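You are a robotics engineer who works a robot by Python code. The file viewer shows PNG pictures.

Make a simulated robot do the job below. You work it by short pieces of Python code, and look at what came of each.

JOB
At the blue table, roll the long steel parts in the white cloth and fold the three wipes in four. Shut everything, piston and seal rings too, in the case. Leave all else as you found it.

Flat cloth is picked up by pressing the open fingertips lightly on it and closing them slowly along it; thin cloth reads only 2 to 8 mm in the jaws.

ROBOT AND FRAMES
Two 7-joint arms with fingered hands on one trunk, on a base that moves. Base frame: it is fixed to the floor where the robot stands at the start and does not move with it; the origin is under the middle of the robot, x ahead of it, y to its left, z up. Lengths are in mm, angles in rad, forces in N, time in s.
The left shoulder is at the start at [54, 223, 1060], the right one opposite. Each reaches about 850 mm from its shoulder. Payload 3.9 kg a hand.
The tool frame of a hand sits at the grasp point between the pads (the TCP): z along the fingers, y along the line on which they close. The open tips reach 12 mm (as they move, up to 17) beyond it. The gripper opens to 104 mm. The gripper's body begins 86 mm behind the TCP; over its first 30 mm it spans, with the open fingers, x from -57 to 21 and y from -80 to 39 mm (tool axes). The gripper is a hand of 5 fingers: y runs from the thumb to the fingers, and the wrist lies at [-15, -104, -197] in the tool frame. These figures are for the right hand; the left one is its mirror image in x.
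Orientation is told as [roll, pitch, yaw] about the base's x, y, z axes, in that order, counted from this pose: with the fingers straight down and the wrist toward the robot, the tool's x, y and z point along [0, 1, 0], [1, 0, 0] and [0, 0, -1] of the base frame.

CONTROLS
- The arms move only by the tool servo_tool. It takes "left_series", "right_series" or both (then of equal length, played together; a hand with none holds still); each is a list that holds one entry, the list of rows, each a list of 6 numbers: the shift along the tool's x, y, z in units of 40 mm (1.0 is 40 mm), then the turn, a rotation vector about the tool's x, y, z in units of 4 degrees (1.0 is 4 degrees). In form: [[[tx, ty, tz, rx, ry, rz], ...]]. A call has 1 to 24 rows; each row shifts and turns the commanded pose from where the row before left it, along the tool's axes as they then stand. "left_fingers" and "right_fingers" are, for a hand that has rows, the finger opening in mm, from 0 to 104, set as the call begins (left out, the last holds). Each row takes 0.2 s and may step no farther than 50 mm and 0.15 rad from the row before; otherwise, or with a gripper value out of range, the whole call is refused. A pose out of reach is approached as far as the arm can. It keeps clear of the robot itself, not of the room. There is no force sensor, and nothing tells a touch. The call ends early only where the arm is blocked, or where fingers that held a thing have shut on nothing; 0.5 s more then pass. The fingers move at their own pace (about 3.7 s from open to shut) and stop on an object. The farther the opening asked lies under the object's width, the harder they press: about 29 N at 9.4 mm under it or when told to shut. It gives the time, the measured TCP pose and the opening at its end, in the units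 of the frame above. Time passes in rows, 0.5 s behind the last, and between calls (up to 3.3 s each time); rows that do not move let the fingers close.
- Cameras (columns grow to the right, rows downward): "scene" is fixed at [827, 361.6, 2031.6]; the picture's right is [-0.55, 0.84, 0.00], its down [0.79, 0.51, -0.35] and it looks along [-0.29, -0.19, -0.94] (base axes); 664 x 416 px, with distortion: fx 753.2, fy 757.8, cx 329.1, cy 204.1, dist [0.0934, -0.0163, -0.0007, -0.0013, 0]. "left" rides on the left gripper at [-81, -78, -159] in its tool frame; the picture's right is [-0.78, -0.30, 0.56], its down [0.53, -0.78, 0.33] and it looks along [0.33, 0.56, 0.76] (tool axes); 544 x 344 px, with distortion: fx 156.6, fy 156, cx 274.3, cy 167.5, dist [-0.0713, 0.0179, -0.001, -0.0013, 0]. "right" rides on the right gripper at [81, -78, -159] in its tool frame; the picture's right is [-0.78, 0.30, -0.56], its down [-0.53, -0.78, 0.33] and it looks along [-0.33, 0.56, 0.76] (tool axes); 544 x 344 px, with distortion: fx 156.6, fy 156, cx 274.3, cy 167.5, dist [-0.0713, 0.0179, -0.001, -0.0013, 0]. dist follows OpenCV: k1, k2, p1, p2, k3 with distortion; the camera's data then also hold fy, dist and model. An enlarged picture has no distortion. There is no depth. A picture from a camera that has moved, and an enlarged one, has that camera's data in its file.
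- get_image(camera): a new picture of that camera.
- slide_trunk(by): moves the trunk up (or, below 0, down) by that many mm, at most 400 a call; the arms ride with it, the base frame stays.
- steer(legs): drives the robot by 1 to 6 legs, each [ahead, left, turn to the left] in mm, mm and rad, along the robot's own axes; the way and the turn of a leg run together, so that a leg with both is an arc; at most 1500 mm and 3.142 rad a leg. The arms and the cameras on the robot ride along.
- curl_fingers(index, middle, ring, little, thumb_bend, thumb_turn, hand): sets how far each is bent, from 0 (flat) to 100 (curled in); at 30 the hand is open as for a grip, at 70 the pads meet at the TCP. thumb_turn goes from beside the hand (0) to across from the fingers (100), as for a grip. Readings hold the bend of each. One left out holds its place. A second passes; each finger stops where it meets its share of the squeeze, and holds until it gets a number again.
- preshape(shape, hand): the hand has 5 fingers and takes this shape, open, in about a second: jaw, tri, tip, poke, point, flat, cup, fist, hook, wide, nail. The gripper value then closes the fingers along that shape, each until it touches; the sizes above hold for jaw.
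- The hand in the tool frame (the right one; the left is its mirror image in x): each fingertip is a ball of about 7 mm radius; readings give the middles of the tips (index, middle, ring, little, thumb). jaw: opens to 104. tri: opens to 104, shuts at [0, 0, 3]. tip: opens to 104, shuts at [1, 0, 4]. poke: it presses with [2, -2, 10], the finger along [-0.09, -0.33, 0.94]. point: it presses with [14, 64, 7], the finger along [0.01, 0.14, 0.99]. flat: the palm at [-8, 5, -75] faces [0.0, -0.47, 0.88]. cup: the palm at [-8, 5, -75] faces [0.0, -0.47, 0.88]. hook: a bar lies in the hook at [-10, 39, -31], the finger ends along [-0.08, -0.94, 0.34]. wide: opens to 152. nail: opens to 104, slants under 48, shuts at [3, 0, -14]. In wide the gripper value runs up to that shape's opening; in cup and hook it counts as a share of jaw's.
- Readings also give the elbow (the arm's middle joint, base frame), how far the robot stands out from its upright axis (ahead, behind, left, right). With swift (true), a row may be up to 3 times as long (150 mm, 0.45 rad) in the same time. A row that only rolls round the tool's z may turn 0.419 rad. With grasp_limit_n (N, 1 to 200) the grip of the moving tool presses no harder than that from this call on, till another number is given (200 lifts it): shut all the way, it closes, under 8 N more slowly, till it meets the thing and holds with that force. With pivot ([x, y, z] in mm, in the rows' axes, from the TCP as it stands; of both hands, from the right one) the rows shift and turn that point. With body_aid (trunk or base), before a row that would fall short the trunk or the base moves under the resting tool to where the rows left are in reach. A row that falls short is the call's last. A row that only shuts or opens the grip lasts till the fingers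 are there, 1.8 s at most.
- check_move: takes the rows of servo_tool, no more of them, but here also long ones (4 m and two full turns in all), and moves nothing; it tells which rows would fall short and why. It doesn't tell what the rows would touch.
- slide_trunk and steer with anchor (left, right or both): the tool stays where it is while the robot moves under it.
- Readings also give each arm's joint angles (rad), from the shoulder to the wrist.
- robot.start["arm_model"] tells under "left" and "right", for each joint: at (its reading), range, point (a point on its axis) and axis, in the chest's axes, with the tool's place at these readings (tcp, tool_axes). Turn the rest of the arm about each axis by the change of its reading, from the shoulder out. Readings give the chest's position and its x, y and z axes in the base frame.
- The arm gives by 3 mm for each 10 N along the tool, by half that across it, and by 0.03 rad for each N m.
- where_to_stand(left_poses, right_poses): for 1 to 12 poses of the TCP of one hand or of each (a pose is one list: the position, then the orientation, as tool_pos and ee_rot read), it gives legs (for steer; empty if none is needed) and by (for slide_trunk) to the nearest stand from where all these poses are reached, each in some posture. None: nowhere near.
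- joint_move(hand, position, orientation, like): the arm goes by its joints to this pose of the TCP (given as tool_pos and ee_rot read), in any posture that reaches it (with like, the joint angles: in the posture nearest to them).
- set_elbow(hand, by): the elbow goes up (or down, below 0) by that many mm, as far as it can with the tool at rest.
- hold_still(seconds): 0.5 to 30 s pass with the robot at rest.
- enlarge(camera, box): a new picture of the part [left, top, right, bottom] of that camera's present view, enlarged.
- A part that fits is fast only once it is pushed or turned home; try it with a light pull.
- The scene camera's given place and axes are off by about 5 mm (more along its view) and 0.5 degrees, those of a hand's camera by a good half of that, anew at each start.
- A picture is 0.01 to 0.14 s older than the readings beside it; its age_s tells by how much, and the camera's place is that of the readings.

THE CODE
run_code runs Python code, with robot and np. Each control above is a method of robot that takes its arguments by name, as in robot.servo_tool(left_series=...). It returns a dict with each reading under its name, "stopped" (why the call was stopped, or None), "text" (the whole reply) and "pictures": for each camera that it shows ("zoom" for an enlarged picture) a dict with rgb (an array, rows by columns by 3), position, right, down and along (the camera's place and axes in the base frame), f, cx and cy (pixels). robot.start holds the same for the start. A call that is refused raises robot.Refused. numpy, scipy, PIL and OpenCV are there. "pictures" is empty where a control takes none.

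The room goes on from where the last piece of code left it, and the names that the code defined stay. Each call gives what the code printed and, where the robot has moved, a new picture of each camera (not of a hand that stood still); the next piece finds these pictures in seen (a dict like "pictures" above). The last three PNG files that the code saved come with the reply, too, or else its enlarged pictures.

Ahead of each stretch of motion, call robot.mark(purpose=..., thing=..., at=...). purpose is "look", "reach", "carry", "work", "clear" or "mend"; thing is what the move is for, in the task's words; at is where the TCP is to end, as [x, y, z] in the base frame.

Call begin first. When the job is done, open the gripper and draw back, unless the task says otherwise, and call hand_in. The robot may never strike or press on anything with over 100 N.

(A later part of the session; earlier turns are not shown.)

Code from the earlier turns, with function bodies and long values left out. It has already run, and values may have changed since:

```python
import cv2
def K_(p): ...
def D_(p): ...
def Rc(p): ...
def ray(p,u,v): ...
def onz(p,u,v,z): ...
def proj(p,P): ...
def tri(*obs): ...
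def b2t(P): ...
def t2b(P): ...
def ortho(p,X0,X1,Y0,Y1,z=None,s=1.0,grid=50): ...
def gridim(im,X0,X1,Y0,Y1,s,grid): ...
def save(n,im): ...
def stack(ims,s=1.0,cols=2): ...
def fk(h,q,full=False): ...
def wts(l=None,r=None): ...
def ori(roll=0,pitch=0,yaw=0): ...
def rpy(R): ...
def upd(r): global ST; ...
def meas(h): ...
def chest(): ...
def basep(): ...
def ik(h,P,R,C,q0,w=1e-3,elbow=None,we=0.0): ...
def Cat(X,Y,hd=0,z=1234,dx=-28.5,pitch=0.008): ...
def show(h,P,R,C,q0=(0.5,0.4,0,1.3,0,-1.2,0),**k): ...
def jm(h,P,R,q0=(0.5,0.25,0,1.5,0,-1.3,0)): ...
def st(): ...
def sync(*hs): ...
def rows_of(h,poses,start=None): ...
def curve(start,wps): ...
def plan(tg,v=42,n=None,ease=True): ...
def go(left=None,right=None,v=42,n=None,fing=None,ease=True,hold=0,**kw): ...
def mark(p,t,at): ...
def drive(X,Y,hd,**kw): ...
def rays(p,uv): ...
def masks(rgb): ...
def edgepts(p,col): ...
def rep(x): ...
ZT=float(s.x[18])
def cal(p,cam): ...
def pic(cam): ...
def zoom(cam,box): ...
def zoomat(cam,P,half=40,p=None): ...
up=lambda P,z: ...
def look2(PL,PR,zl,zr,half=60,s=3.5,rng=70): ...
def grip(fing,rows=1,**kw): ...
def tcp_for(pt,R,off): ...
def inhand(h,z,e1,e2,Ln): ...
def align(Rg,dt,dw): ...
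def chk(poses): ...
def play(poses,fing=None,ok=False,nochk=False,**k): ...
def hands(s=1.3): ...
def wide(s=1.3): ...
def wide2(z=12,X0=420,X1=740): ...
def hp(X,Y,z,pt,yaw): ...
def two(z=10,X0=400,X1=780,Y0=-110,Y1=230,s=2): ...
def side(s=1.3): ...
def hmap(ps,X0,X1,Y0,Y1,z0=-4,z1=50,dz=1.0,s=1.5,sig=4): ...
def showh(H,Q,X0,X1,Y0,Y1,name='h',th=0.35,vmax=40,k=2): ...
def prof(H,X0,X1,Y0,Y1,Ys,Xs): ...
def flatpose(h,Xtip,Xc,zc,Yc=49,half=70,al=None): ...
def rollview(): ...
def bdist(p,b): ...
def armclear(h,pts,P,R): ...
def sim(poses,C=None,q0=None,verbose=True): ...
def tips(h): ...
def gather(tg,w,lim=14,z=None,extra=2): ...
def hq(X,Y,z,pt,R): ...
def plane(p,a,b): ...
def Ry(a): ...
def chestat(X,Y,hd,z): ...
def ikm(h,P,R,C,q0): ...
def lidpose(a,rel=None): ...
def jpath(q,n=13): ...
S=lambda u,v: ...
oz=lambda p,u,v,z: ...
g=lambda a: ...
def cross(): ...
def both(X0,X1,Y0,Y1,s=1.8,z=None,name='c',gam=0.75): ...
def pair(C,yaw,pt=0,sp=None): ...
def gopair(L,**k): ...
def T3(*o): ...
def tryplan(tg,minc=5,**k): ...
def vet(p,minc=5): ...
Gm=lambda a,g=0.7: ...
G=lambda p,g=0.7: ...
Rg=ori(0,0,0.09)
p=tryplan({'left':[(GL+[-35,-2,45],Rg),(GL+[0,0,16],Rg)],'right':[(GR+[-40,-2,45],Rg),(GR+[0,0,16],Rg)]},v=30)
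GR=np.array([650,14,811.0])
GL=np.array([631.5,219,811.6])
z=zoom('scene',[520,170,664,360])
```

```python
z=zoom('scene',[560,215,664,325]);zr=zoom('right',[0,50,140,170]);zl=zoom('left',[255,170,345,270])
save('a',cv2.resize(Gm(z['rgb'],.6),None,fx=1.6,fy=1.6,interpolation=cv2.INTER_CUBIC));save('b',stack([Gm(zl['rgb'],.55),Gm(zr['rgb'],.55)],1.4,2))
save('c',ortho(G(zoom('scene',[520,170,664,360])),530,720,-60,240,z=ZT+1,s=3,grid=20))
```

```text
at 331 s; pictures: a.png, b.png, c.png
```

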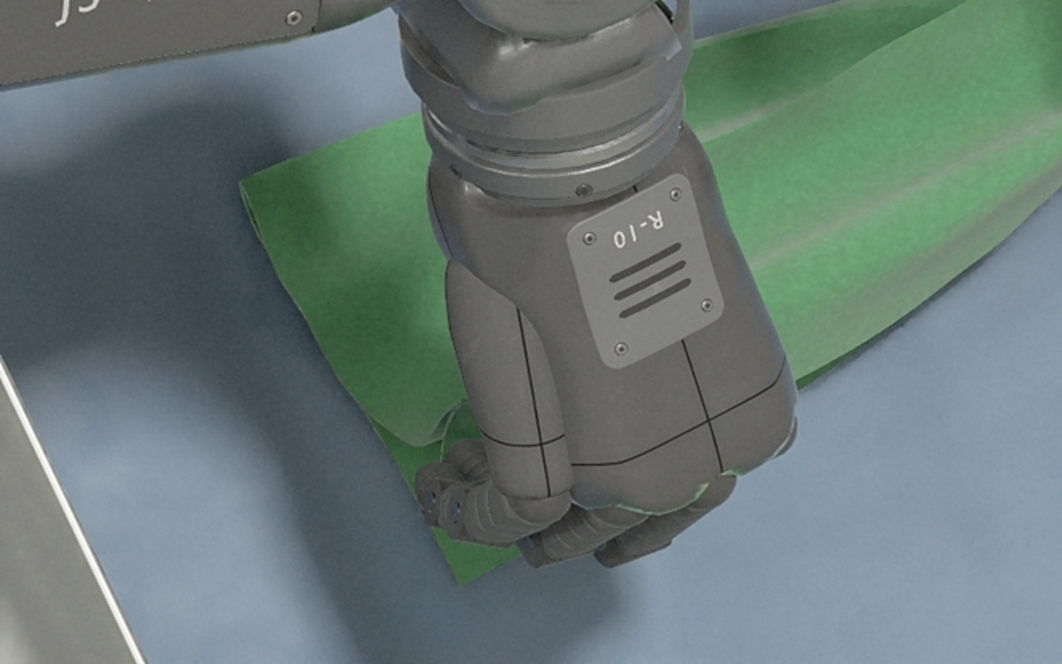

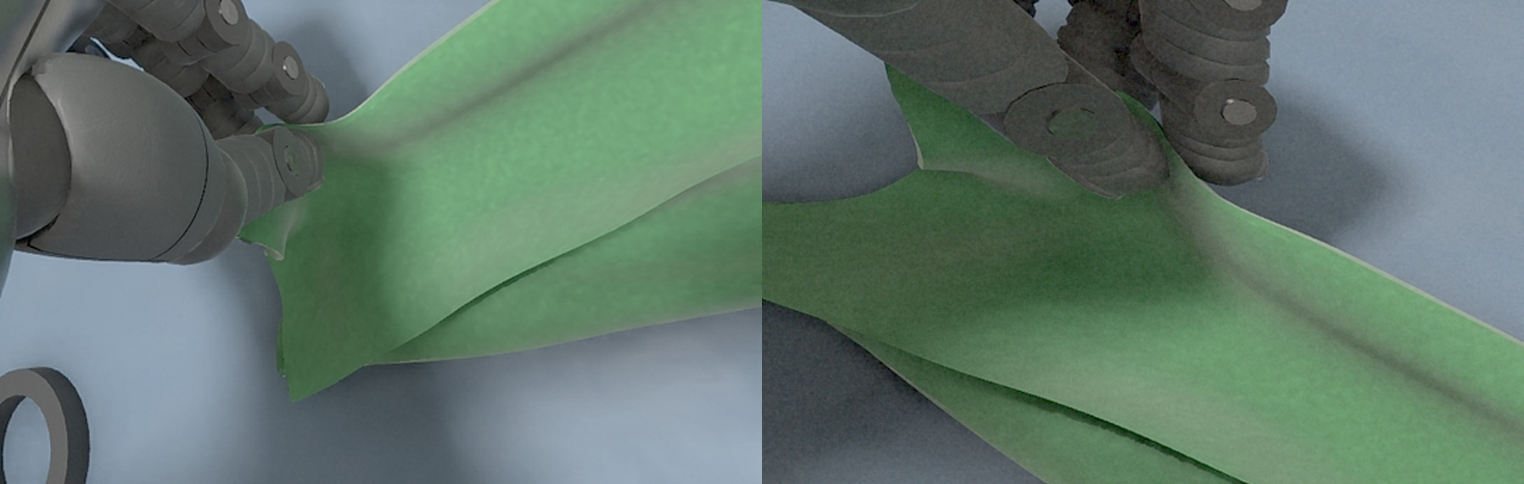

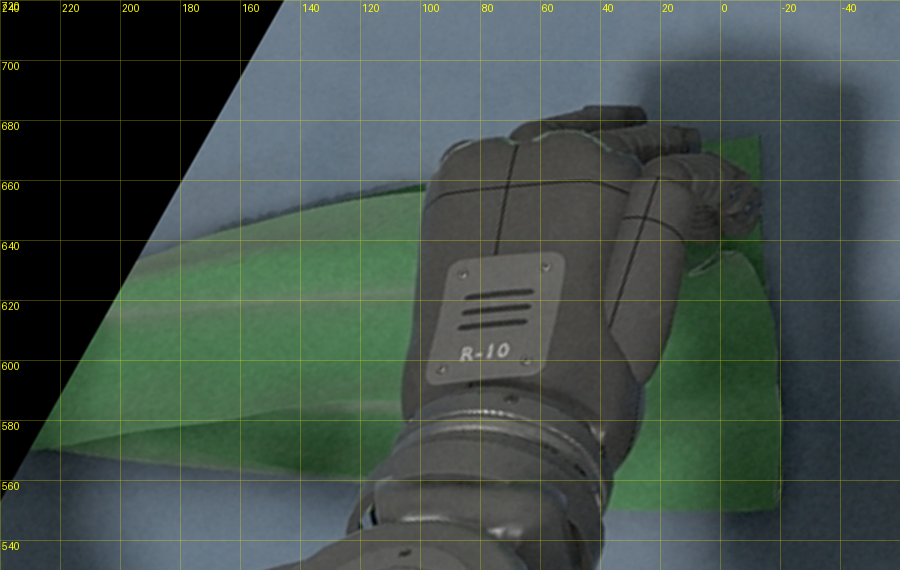

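```python
Rr=ori(-0.15,-0.1,0.09)
p=tryplan({'left':[(GL+[3,0,14],Rg),(GL+[6,0,5],Rg)],'right':[([641,22,872],ori(-.06,-.05,.09)),([630,36,903],Rr)]},v=14)
play(p)
zl,zr=both(510,720,-60,290,s=1.9,z=ZT+2)
z=zoom('scene',[520,170,664,360]);save('a',Gm(z['rgb']))
save('b',stack([Gm(zoom('left',[255,60,544,344])['rgb'],.6),Gm(zoom('right',[0,60,300,344])['rgb'],.6)],1.4,2))
```

```text
left q [ 0.67  0.6  -1.22  2.05  0.18 -1.53  1.34] q4 2.05 2.11 elb [428. 509. 994.] ikerr 0.0 {}
right q [ 1.1   0.56 -1.55  2.22  0.35 -1.72  1.43] q4 2.12 2.22 elb [ 510. -263. 1079.] ikerr 0.0 {'case': 54}
left at [637.4 217.5 816. ] [-0.002  0.007  0.095] err [-0.1 -1.5 -0.6] w 0.0 q [ 0.66  0.58 -1.22  2.04  0.18 -1.54  1.33] elb [429. 506. 992.]
right at [630.1  36.5 903.3] [-0.147 -0.096  0.095] err [0.1 0.5 0.3] w 0.0 q [ 1.1   0.57 -1.54  2.22  0.35 -1.71  1.42] elb [ 508. -264. 1082.]
at 332 s; pictures: scene, right, left, c.png, a.png, b.png
```

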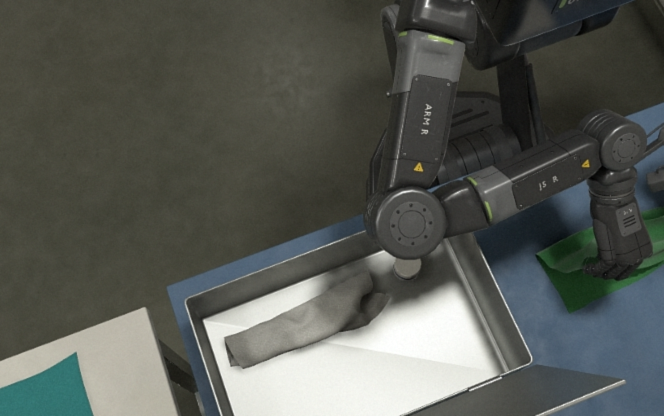

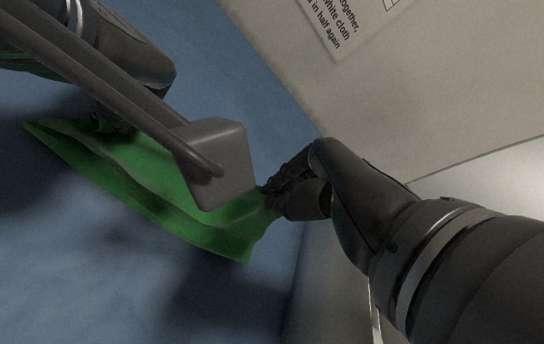

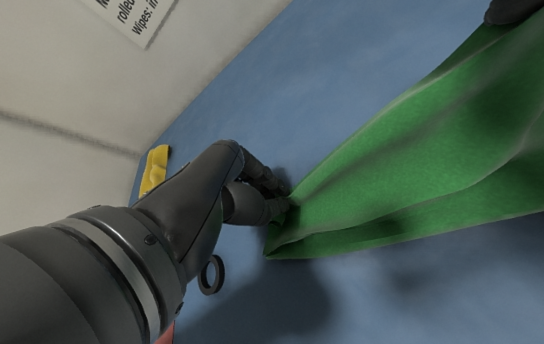

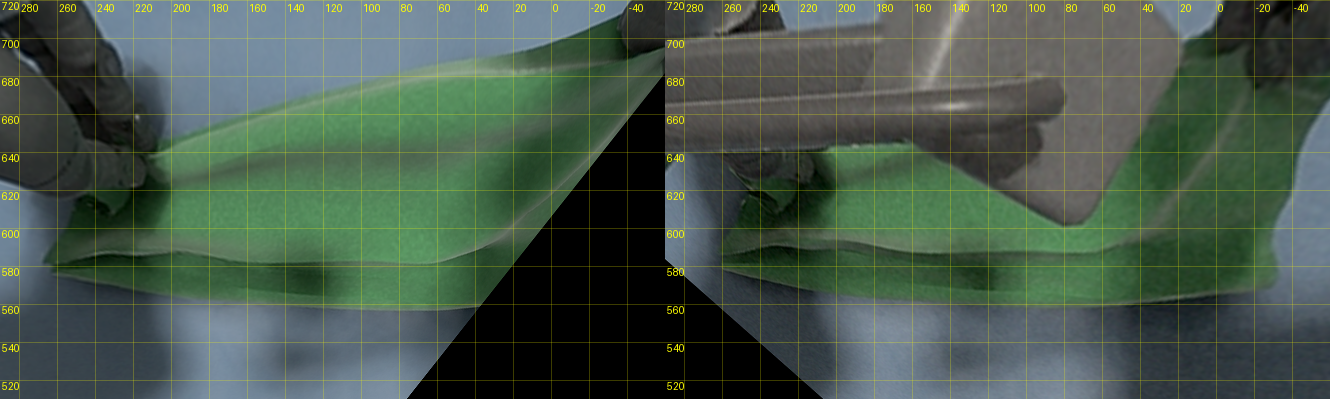

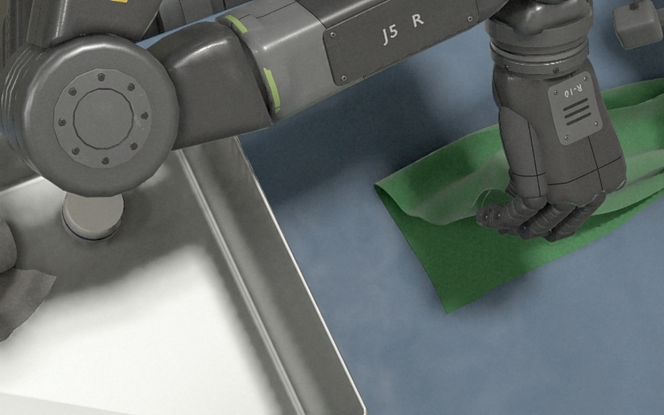

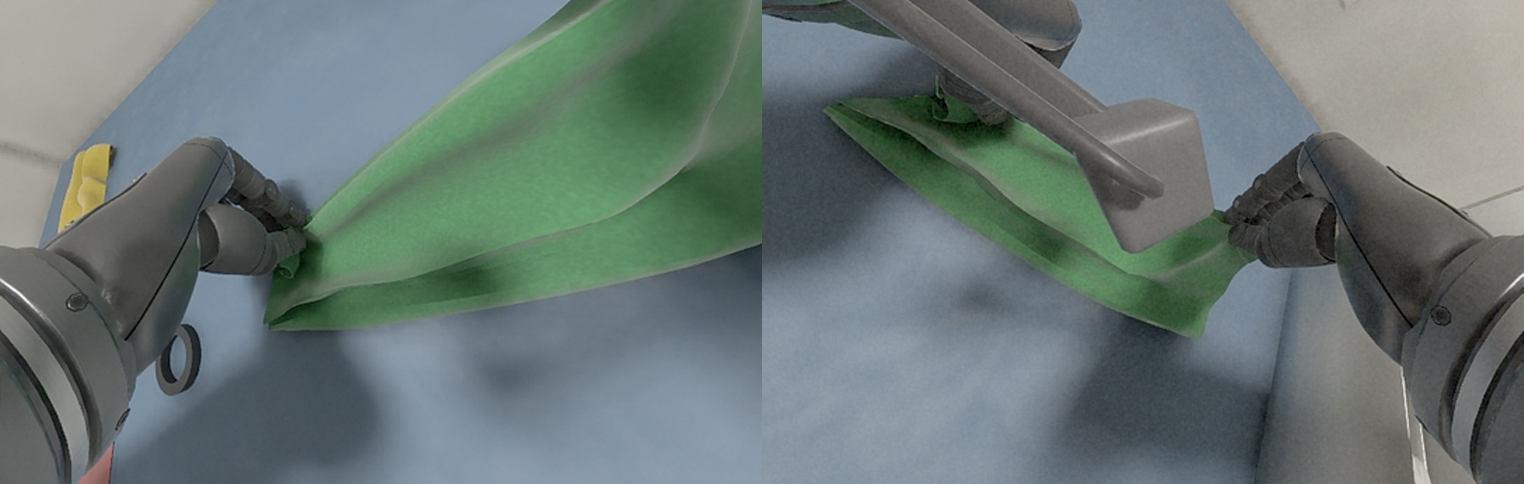

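```python
GL2=GL+[7,0,0]
p=tryplan({'left':[(GL2+[0,0,3],Rg),(GL2+[0,0,1],Rg)],'right':[([645,22,868],ori(-.06,-.05,.09)),([660,14,838],Rg)]},v=16)
play(p)
grip({'left':40})
go(left=[(GL2+[-4,0,26],Rg)],v=14)
zl,zr=both(510,720,-60,290,s=1.9,z=ZT+2)
z=zoom('scene',[520,170,664,360]);save('a',ortho(G(z),530,720,-60,240,z=ZT+1,s=3,grid=20))
save('b',stack([Gm(zoom('left',[255,60,544,344])['rgb'],.6),Gm(zoom('right',[0,60,300,344])['rgb'],.6)],1.4,2))
```

```text
left q [ 0.66  0.59 -1.22  2.03  0.17 -1.52  1.33] q4 2.03 2.04 elb [426. 508. 993.] ikerr 0.0 {}
right q [ 1.02  0.7  -1.53  2.04  0.4  -1.32  1.38] q4 2.04 2.21 elb [ 478. -300. 1072.] ikerr 0.0 {'case': 53, 'caseL': 61}
left at [638.3 217.3 814.7] [-0.002  0.004  0.095] err [-0.2 -1.7  2.1] w 0.0 q [ 0.66  0.58 -1.22  2.04  0.18 -1.54  1.33] elb [429. 506. 991.]
right at [659.4  14.1 838.2] [-0.003 -0.002  0.088] err [-0.6  0.1  0.2] w 0.0 q [ 1.02  0.7  -1.53  2.05  0.4  -1.33  1.39] elb [ 478. -299. 1073.]
left at [638.7 217.7 812.7] [-0.002  0.004  0.095] err [ 0.2 -1.3  0.1] w 43.7 q [ 0.66  0.58 -1.22  2.04  0.18 -1.54  1.33] elb [429. 506. 990.]
STOPPED stopped in row 3 (left hand): the held thing left the tool; the commanded pose is now the measured one
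left at [635.2 218.3 833.7] [-0.002  0.005  0.095] err [ 0.7 -0.7 -3.9] w 38.1 q [ 0.69  0.59 -1.21  2.09  0.22 -1.59  1.33] elb [434. 509. 998.]
Traceback (most recent call last):
  File "code163", line 5, in <module>
    go(left=[(GL2+[-4,0,26],Rg)],v=14)
    ~~^^^^^^^^^^^^^^^^^^^^^^^^^^^^^^^^
  File "code17", line 62, in go
    return play(p,fing,**kw)
  File "code47", line 12, in play
    if not ok: raise RuntimeError('stopped: '+r['stopped'])
               ^^^^^^^^^^^^^^^^^^^^^^^^^^^^^^^^^^^^^^^^^^^^
RuntimeError: stopped: stopped in row 3 (left hand): the held thing left the tool; the commanded pose is now the measured one
at 336 s; pictures: scene, right, left
```

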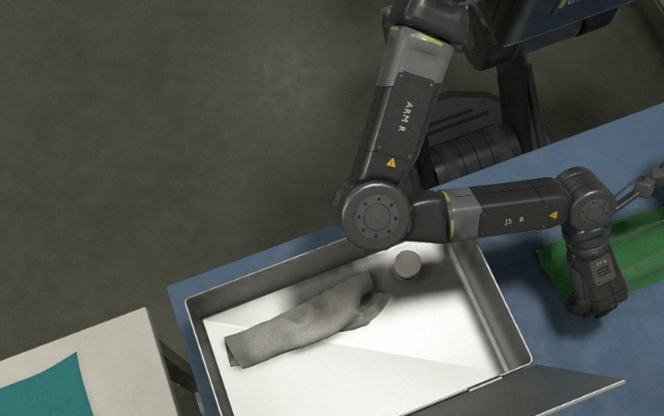

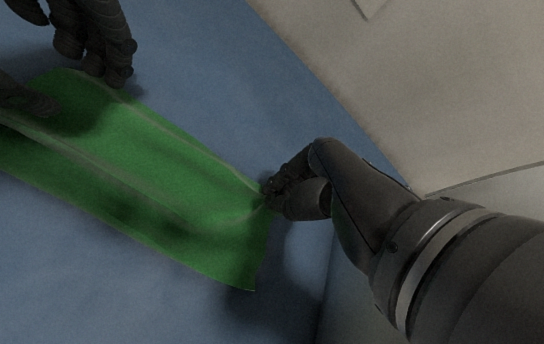

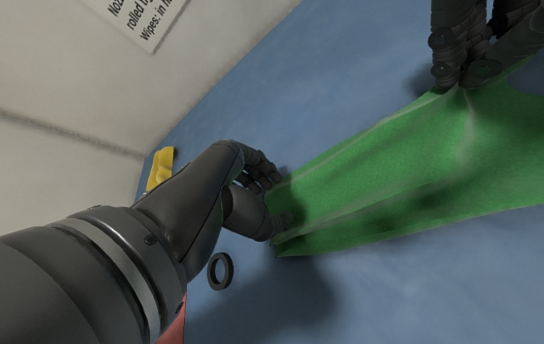

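```python
zl,zr=both(510,720,-60,290,s=1.9,z=ZT+2)
z=zoom('scene',[520,170,664,360]);save('a',ortho(G(z),530,720,-60,240,z=ZT+1,s=3,grid=20))
save('b',stack([Gm(zoom('left',[245,150,385,280])['rgb'],.6),Gm(zoom('right',[0,40,170,200])['rgb'],.6)],1.4,2))
```

```text
at 336 s; pictures: c.png, a.png, b.png
```

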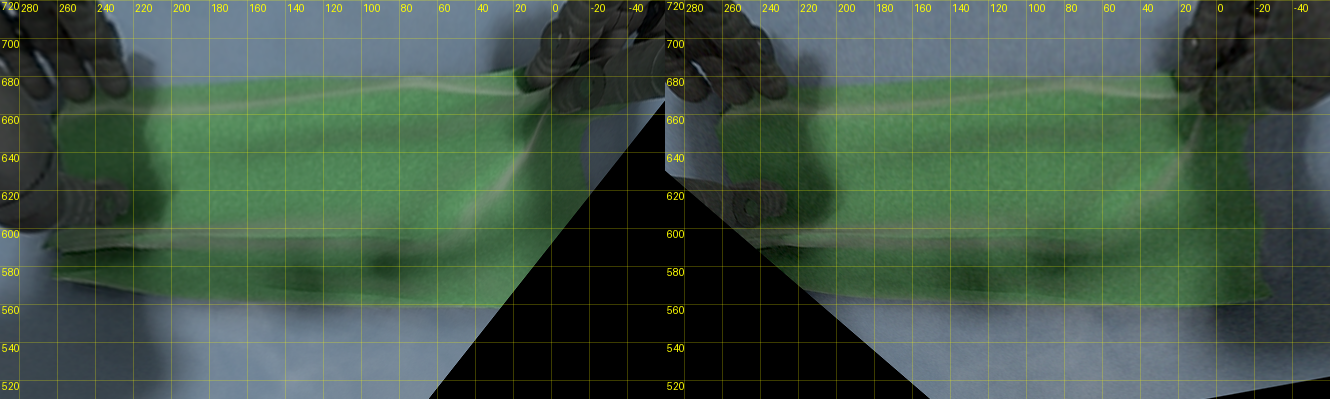

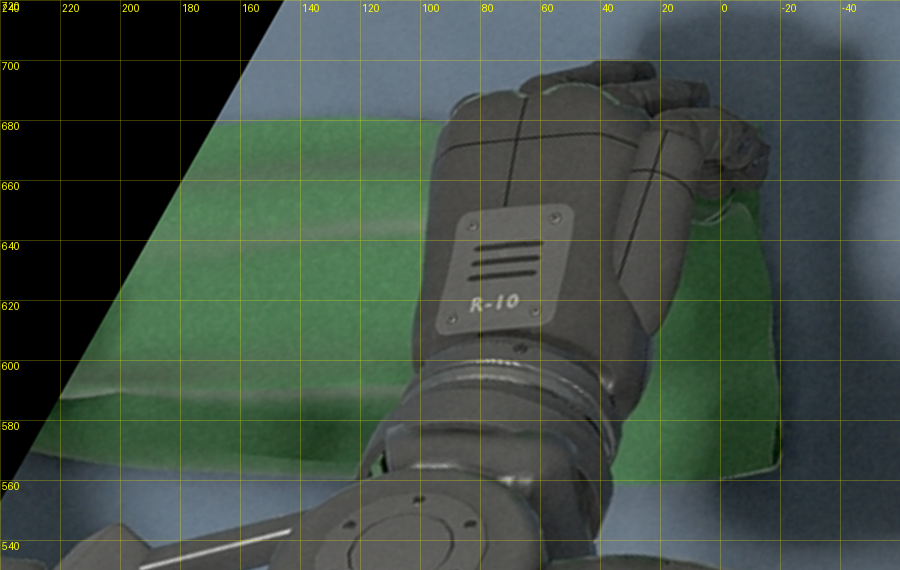

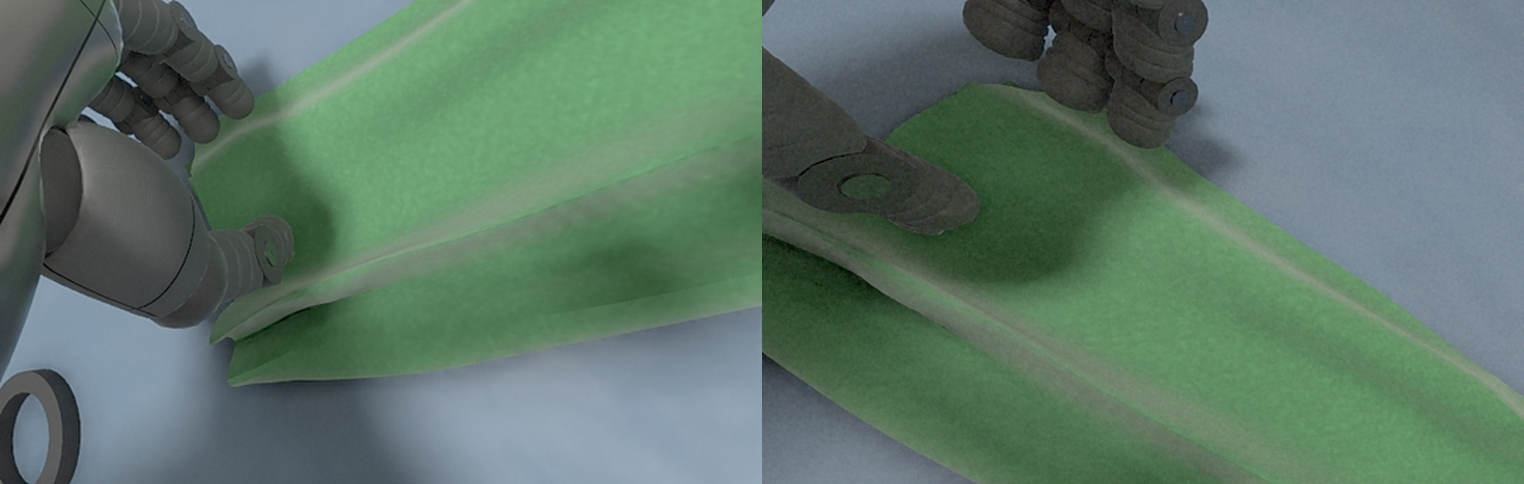

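```python
Rg0=ori(0,0,0.0)
Pz=np.array([601,206,811.6])
go(left=[(Pz+[4,3,24],Rg0),(Pz+[0,0,10],Rg0),(Pz,Rg0)],v=12,fing={'left':38})
print(tips('left'))
save('b',stack([Gm(zoom('left',[245,150,385,280])['rgb'],.6),Gm(zoom('right',[0,40,170,200])['rgb'],.6)],1.4,2))
```

```text
left at [600.9 205.9 813.1] [-0.002  0.002  0.004] err [-0.1 -0.1  1.5] w 37.8 q [ 0.62  0.61 -1.27  2.14  0.13 -1.54  1.32] elb [417. 513. 987.]
[[626.7 199.5 808.7]
 [625.2 216.8 808.4]
 [627.5 233.1 813.1]
 [629.1 248.1 824.9]
 [574.7 206.  809.8]]
at 338 s; pictures: scene, left, b.png
```

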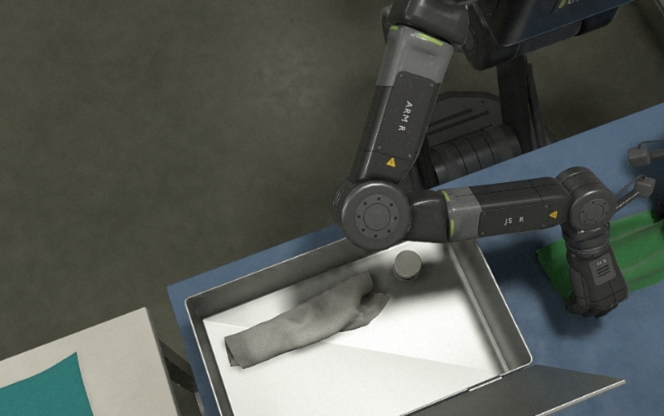

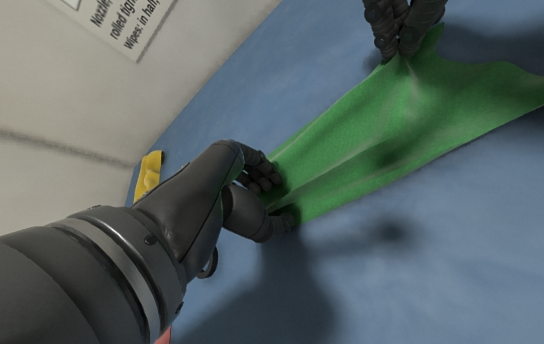

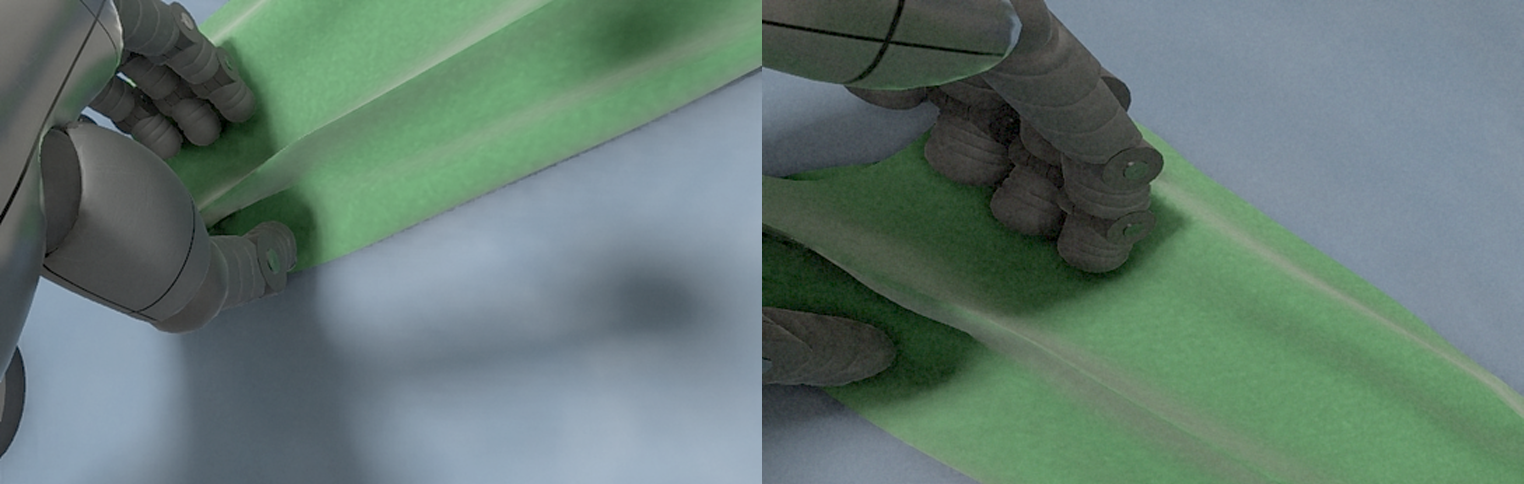

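```python
n=7
ps=[(Pz+[19*min(1,(i+1.5)/n),0,-0.6],Rg0) for i in range(n+1)]
play({'left':ps},fing={'left':76},ok=True)
print(tips('left'))
zl,zr=both(540,760,-60,290,s=1.9,z=ZT+2)
save('b',stack([Gm(zoom('left',[245,130,385,280])['rgb'],.6),Gm(zoom('right',[0,20,200,200])['rgb'],.6)],1.4,2))
```

```text
left at [620.6 205.8 812.5] [-0.002 -0.007  0.003] err [ 0.6 -0.2  1.5] w 75.6 q [ 0.66  0.6  -1.27  2.08  0.16 -1.5   1.31] elb [426. 511. 993.]
[[665.1 199.2 809.5]
 [664.4 218.3 808.7]
 [666.6 232.7 812.5]
 [665.9 247.8 826.8]
 [574.4 205.4 809.2]]
at 340 s; pictures: scene, left, c.png, b.png
```

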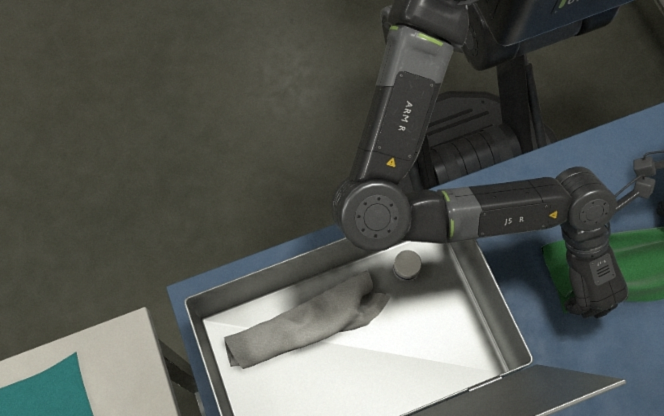

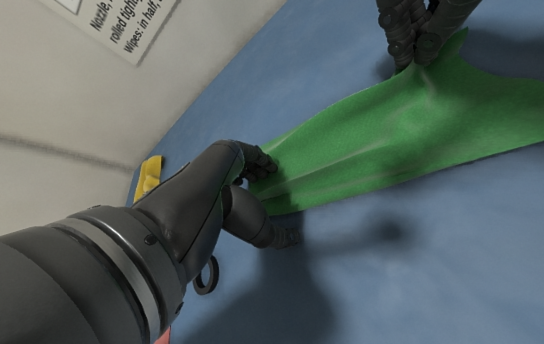

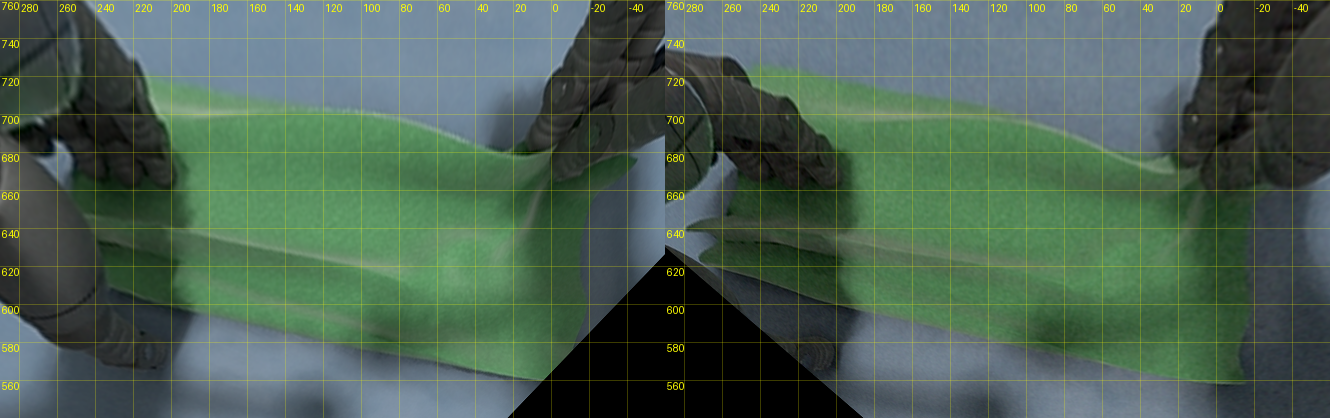

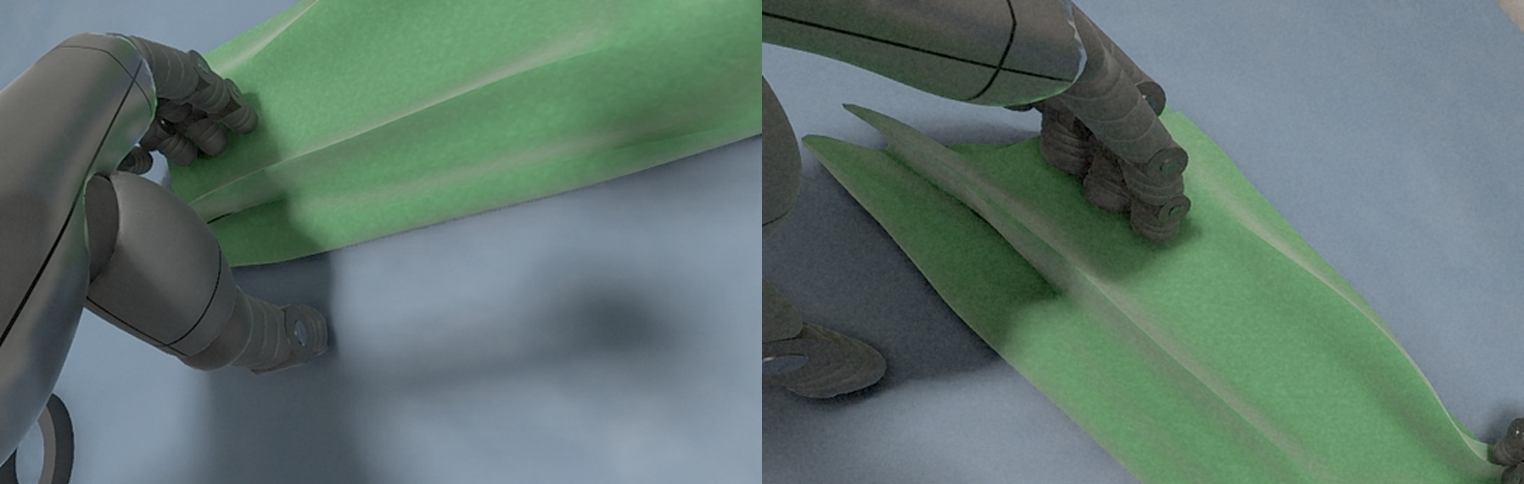

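```python
go(right=[([700,12,832],Rg0)],v=14,ok=True)
Pz=np.array([636,206,811.0]);Rz_=ori(0,-0.04,0)
play({'left':[([621,206,820],Rg0),([624,206,832],Rg0),([628,206,838],Rz_),([632,206,838],Rz_),([635,206,836],Rz_),([636,206,832],Rz_)]},fing={'left':38},ok=True)
print(tips('left'))
zl,zr=both(560,780,-60,290,s=1.9,z=ZT+4)
save('b',stack([Gm(zoom('left',[245,130,385,280])['rgb'],.6),Gm(zoom('right',[0,20,200,200])['rgb'],.6)],1.4,2))
```

```text
right at [700.   11.8 832.2] [-0.002  0.004  0.001] err [-0.  -0.2  0.2] w 0.0 q [ 1.03  0.64 -1.49  1.89  0.43 -1.31  1.38] elb [ 489. -283. 1071.]
left at [635.9 206.  831.5] [ 0.002 -0.037 -0.004] err [-0.1  0.  -0.5] w 37.5 q [ 0.69  0.59 -1.24  2.09  0.17 -1.52  1.28] elb [433. 509. 998.]
[[661.8 200.2 828.5]
 [662.5 217.7 828.9]
 [662.7 232.1 831.7]
 [665.4 248.6 843.2]
 [608.6 206.  827.5]]
at 343 s; pictures: scene, right, left, c.png, b.png
```

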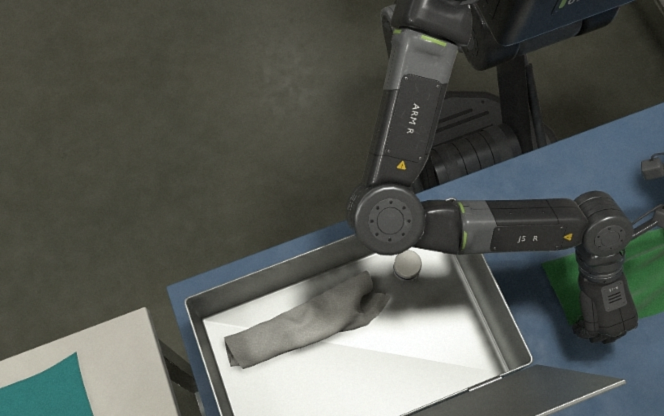

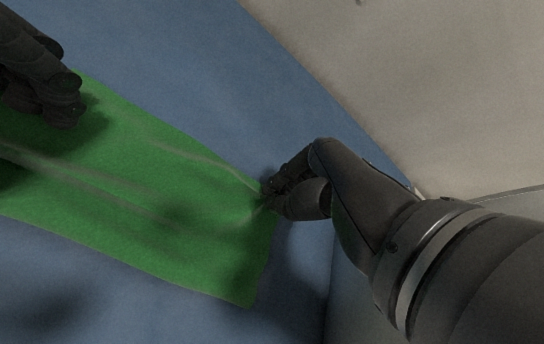

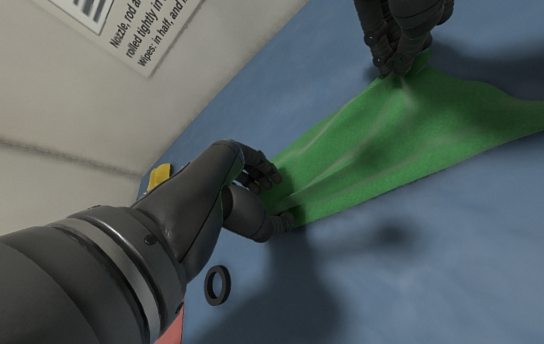

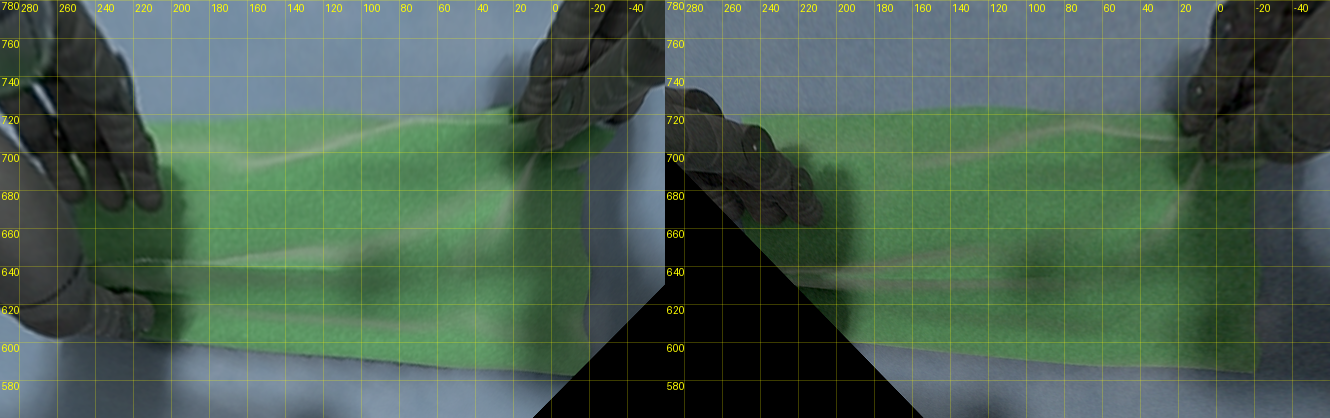

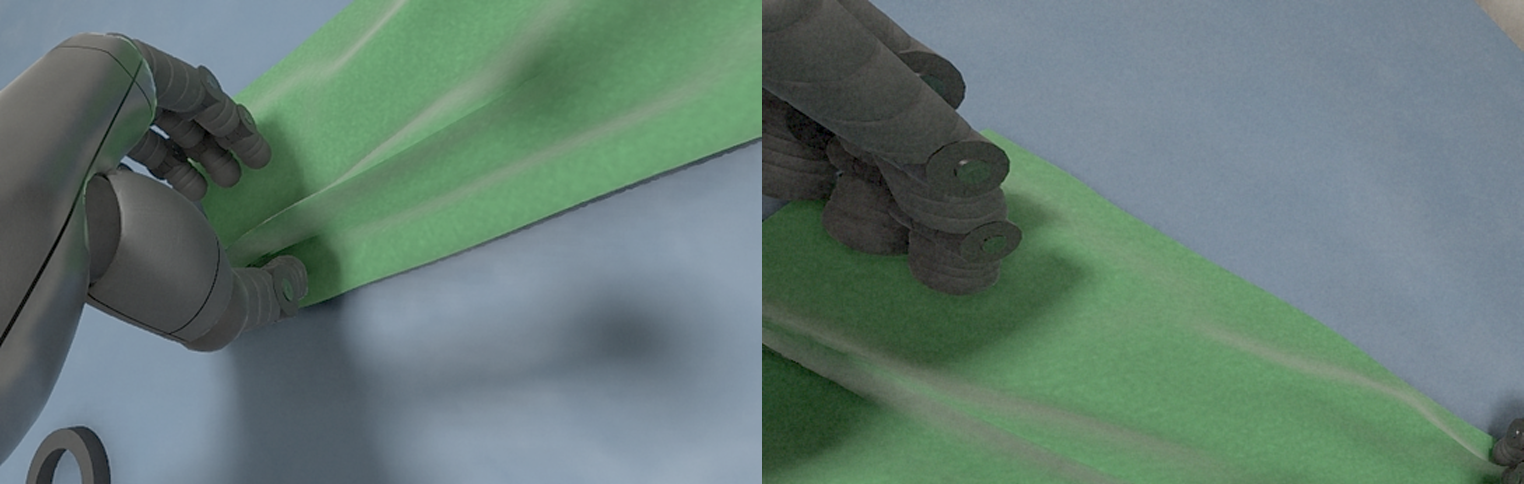

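```python
Pz=np.array([641,204,811.0])
go(left=[(Pz+[0,0,8],ori(0,-.028,0)),(Pz,ori(0,-.028,0))],v=9,ok=True)
print(tips('left'))
n=7
ps=[(Pz+[19*min(1,(i+1.5)/n),0,-0.2],ori(0,-.028+.014*min(1,(i+1.5)/n),0)) for i in range(n+1)]
play({'left':ps},fing={'left':76},ok=True)
print(tips('left'))
zl,zr=both(570,790,-60,290,s=1.9,z=ZT+2)
save('b',stack([Gm(zoom('left',[245,130,385,280])['rgb'],.6),Gm(zoom('right',[0,20,200,200])['rgb'],.6)],1.4,2))
```

```text
left at [641.  203.8 813.4] [ 0.004 -0.026  0.004] err [ 0.  -0.2  2.4] w 37.8 q [ 0.67  0.57 -1.25  2.03  0.16 -1.48  1.28] elb [431. 503. 992.]
[[666.9 198.2 810.1]
 [667.6 215.7 810.5]
 [667.6 230.1 813.4]
 [670.4 246.6 824.8]
 [614.3 204.4 809.5]]
left at [661.  203.4 812.7] [-0.004 -0.017  0.001] err [ 1.  -0.6  1.9] w 54.0 q [ 0.71  0.56 -1.24  1.97  0.21 -1.44  1.26] elb [441. 501. 997.]
[[695.2 197.6 809.6]
 [693.7 215.  809.3]
 [690.6 229.7 813.5]
 [692.  246.2 825.5]
 [625.8 203.2 809.4]]
at 346 s; pictures: scene, left, c.png, b.png
```

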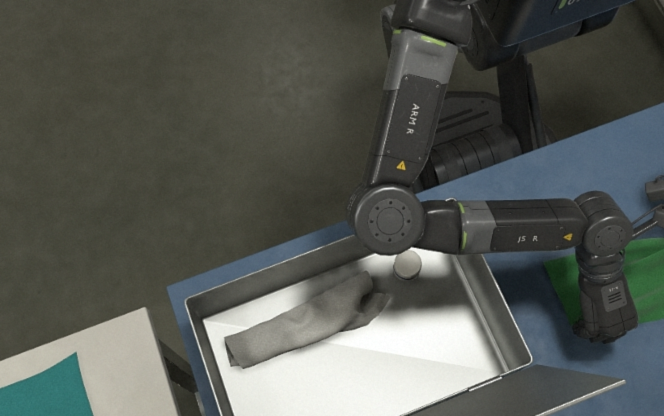

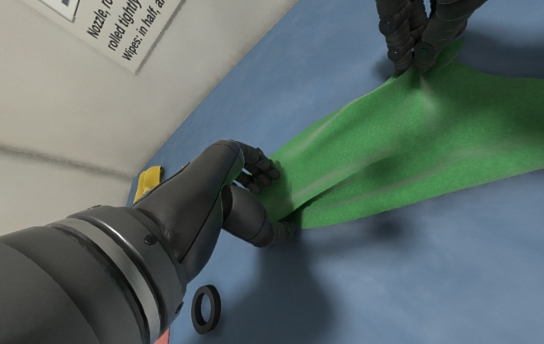

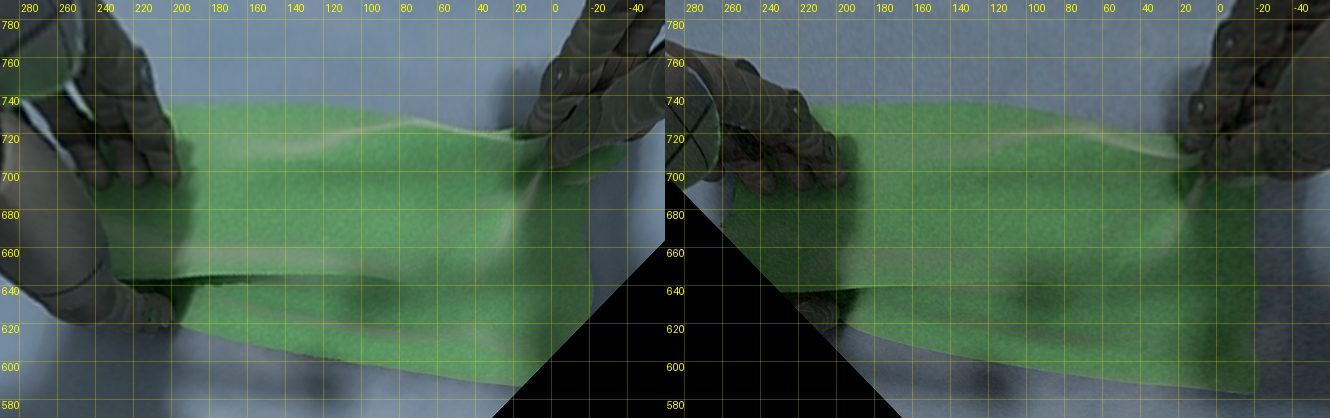

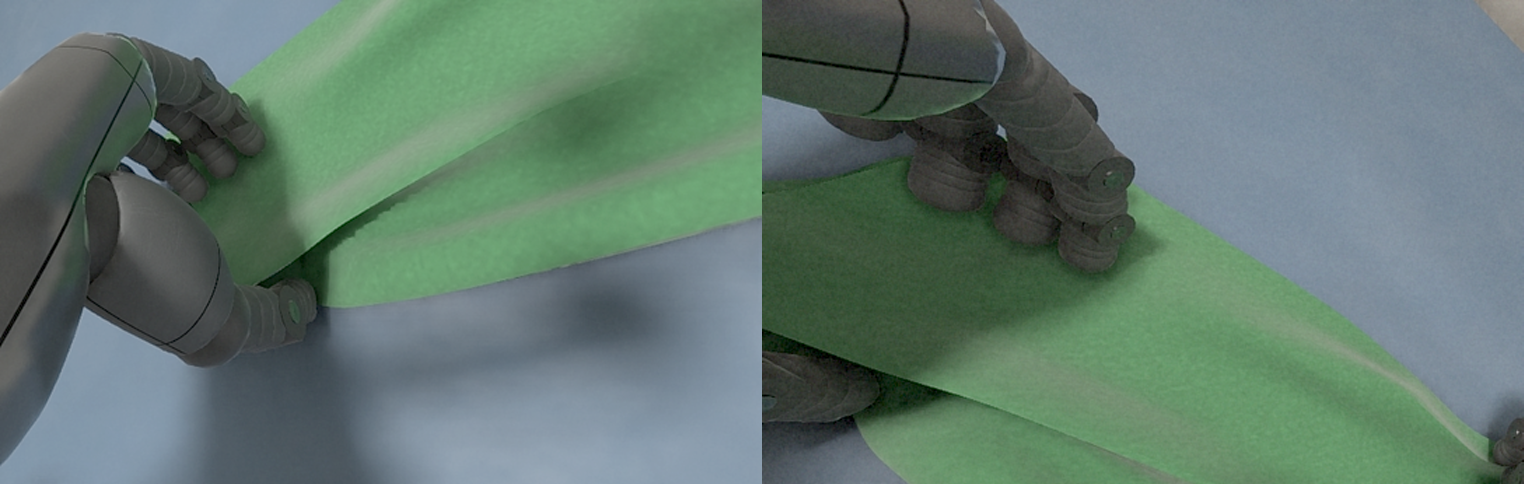

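```python
go(left=[([662,205,822],Rg0),([690,215,836],Rg0)],right=[([692,12,834],Rg0),([674,12,834],Rg0)],v=12,fing={'left':40},ok=True)
zl,zr=both(570,790,-60,290,s=1.9,z=ZT+2)
z=zoom('scene',[520,215,664,380]);save('a',ortho(G(z),560,760,-60,240,z=ZT+1,s=3,grid=20))
save('b',stack([Gm(zoom('left',[245,20,544,280])['rgb'],.6),Gm(zoom('right',[0,20,300,320])['rgb'],.6)],1.4,2))
```

```text
STOPPED stopped in row 4 (left hand): the held thing left the tool; the commanded pose is now the measured one
left at [677.9 211.3 833.5] [ 0.002 -0.003  0.001] err [-12.1  -3.7  -2.5] w 38.6 q [ 0.76  0.57 -1.2   1.96  0.29 -1.46  1.21] elb [ 451.  503. 1008.]
right at [679.4  11.6 834.1] [-0.003  0.002  0.001] err [ 5.4 -0.4  0.1] w 0.0 q [ 1.01  0.66 -1.5   1.97  0.4  -1.36  1.41] elb [ 482. -289. 1067.]
at 348 s; pictures: scene, right, left, c.png, a.png, b.png
```

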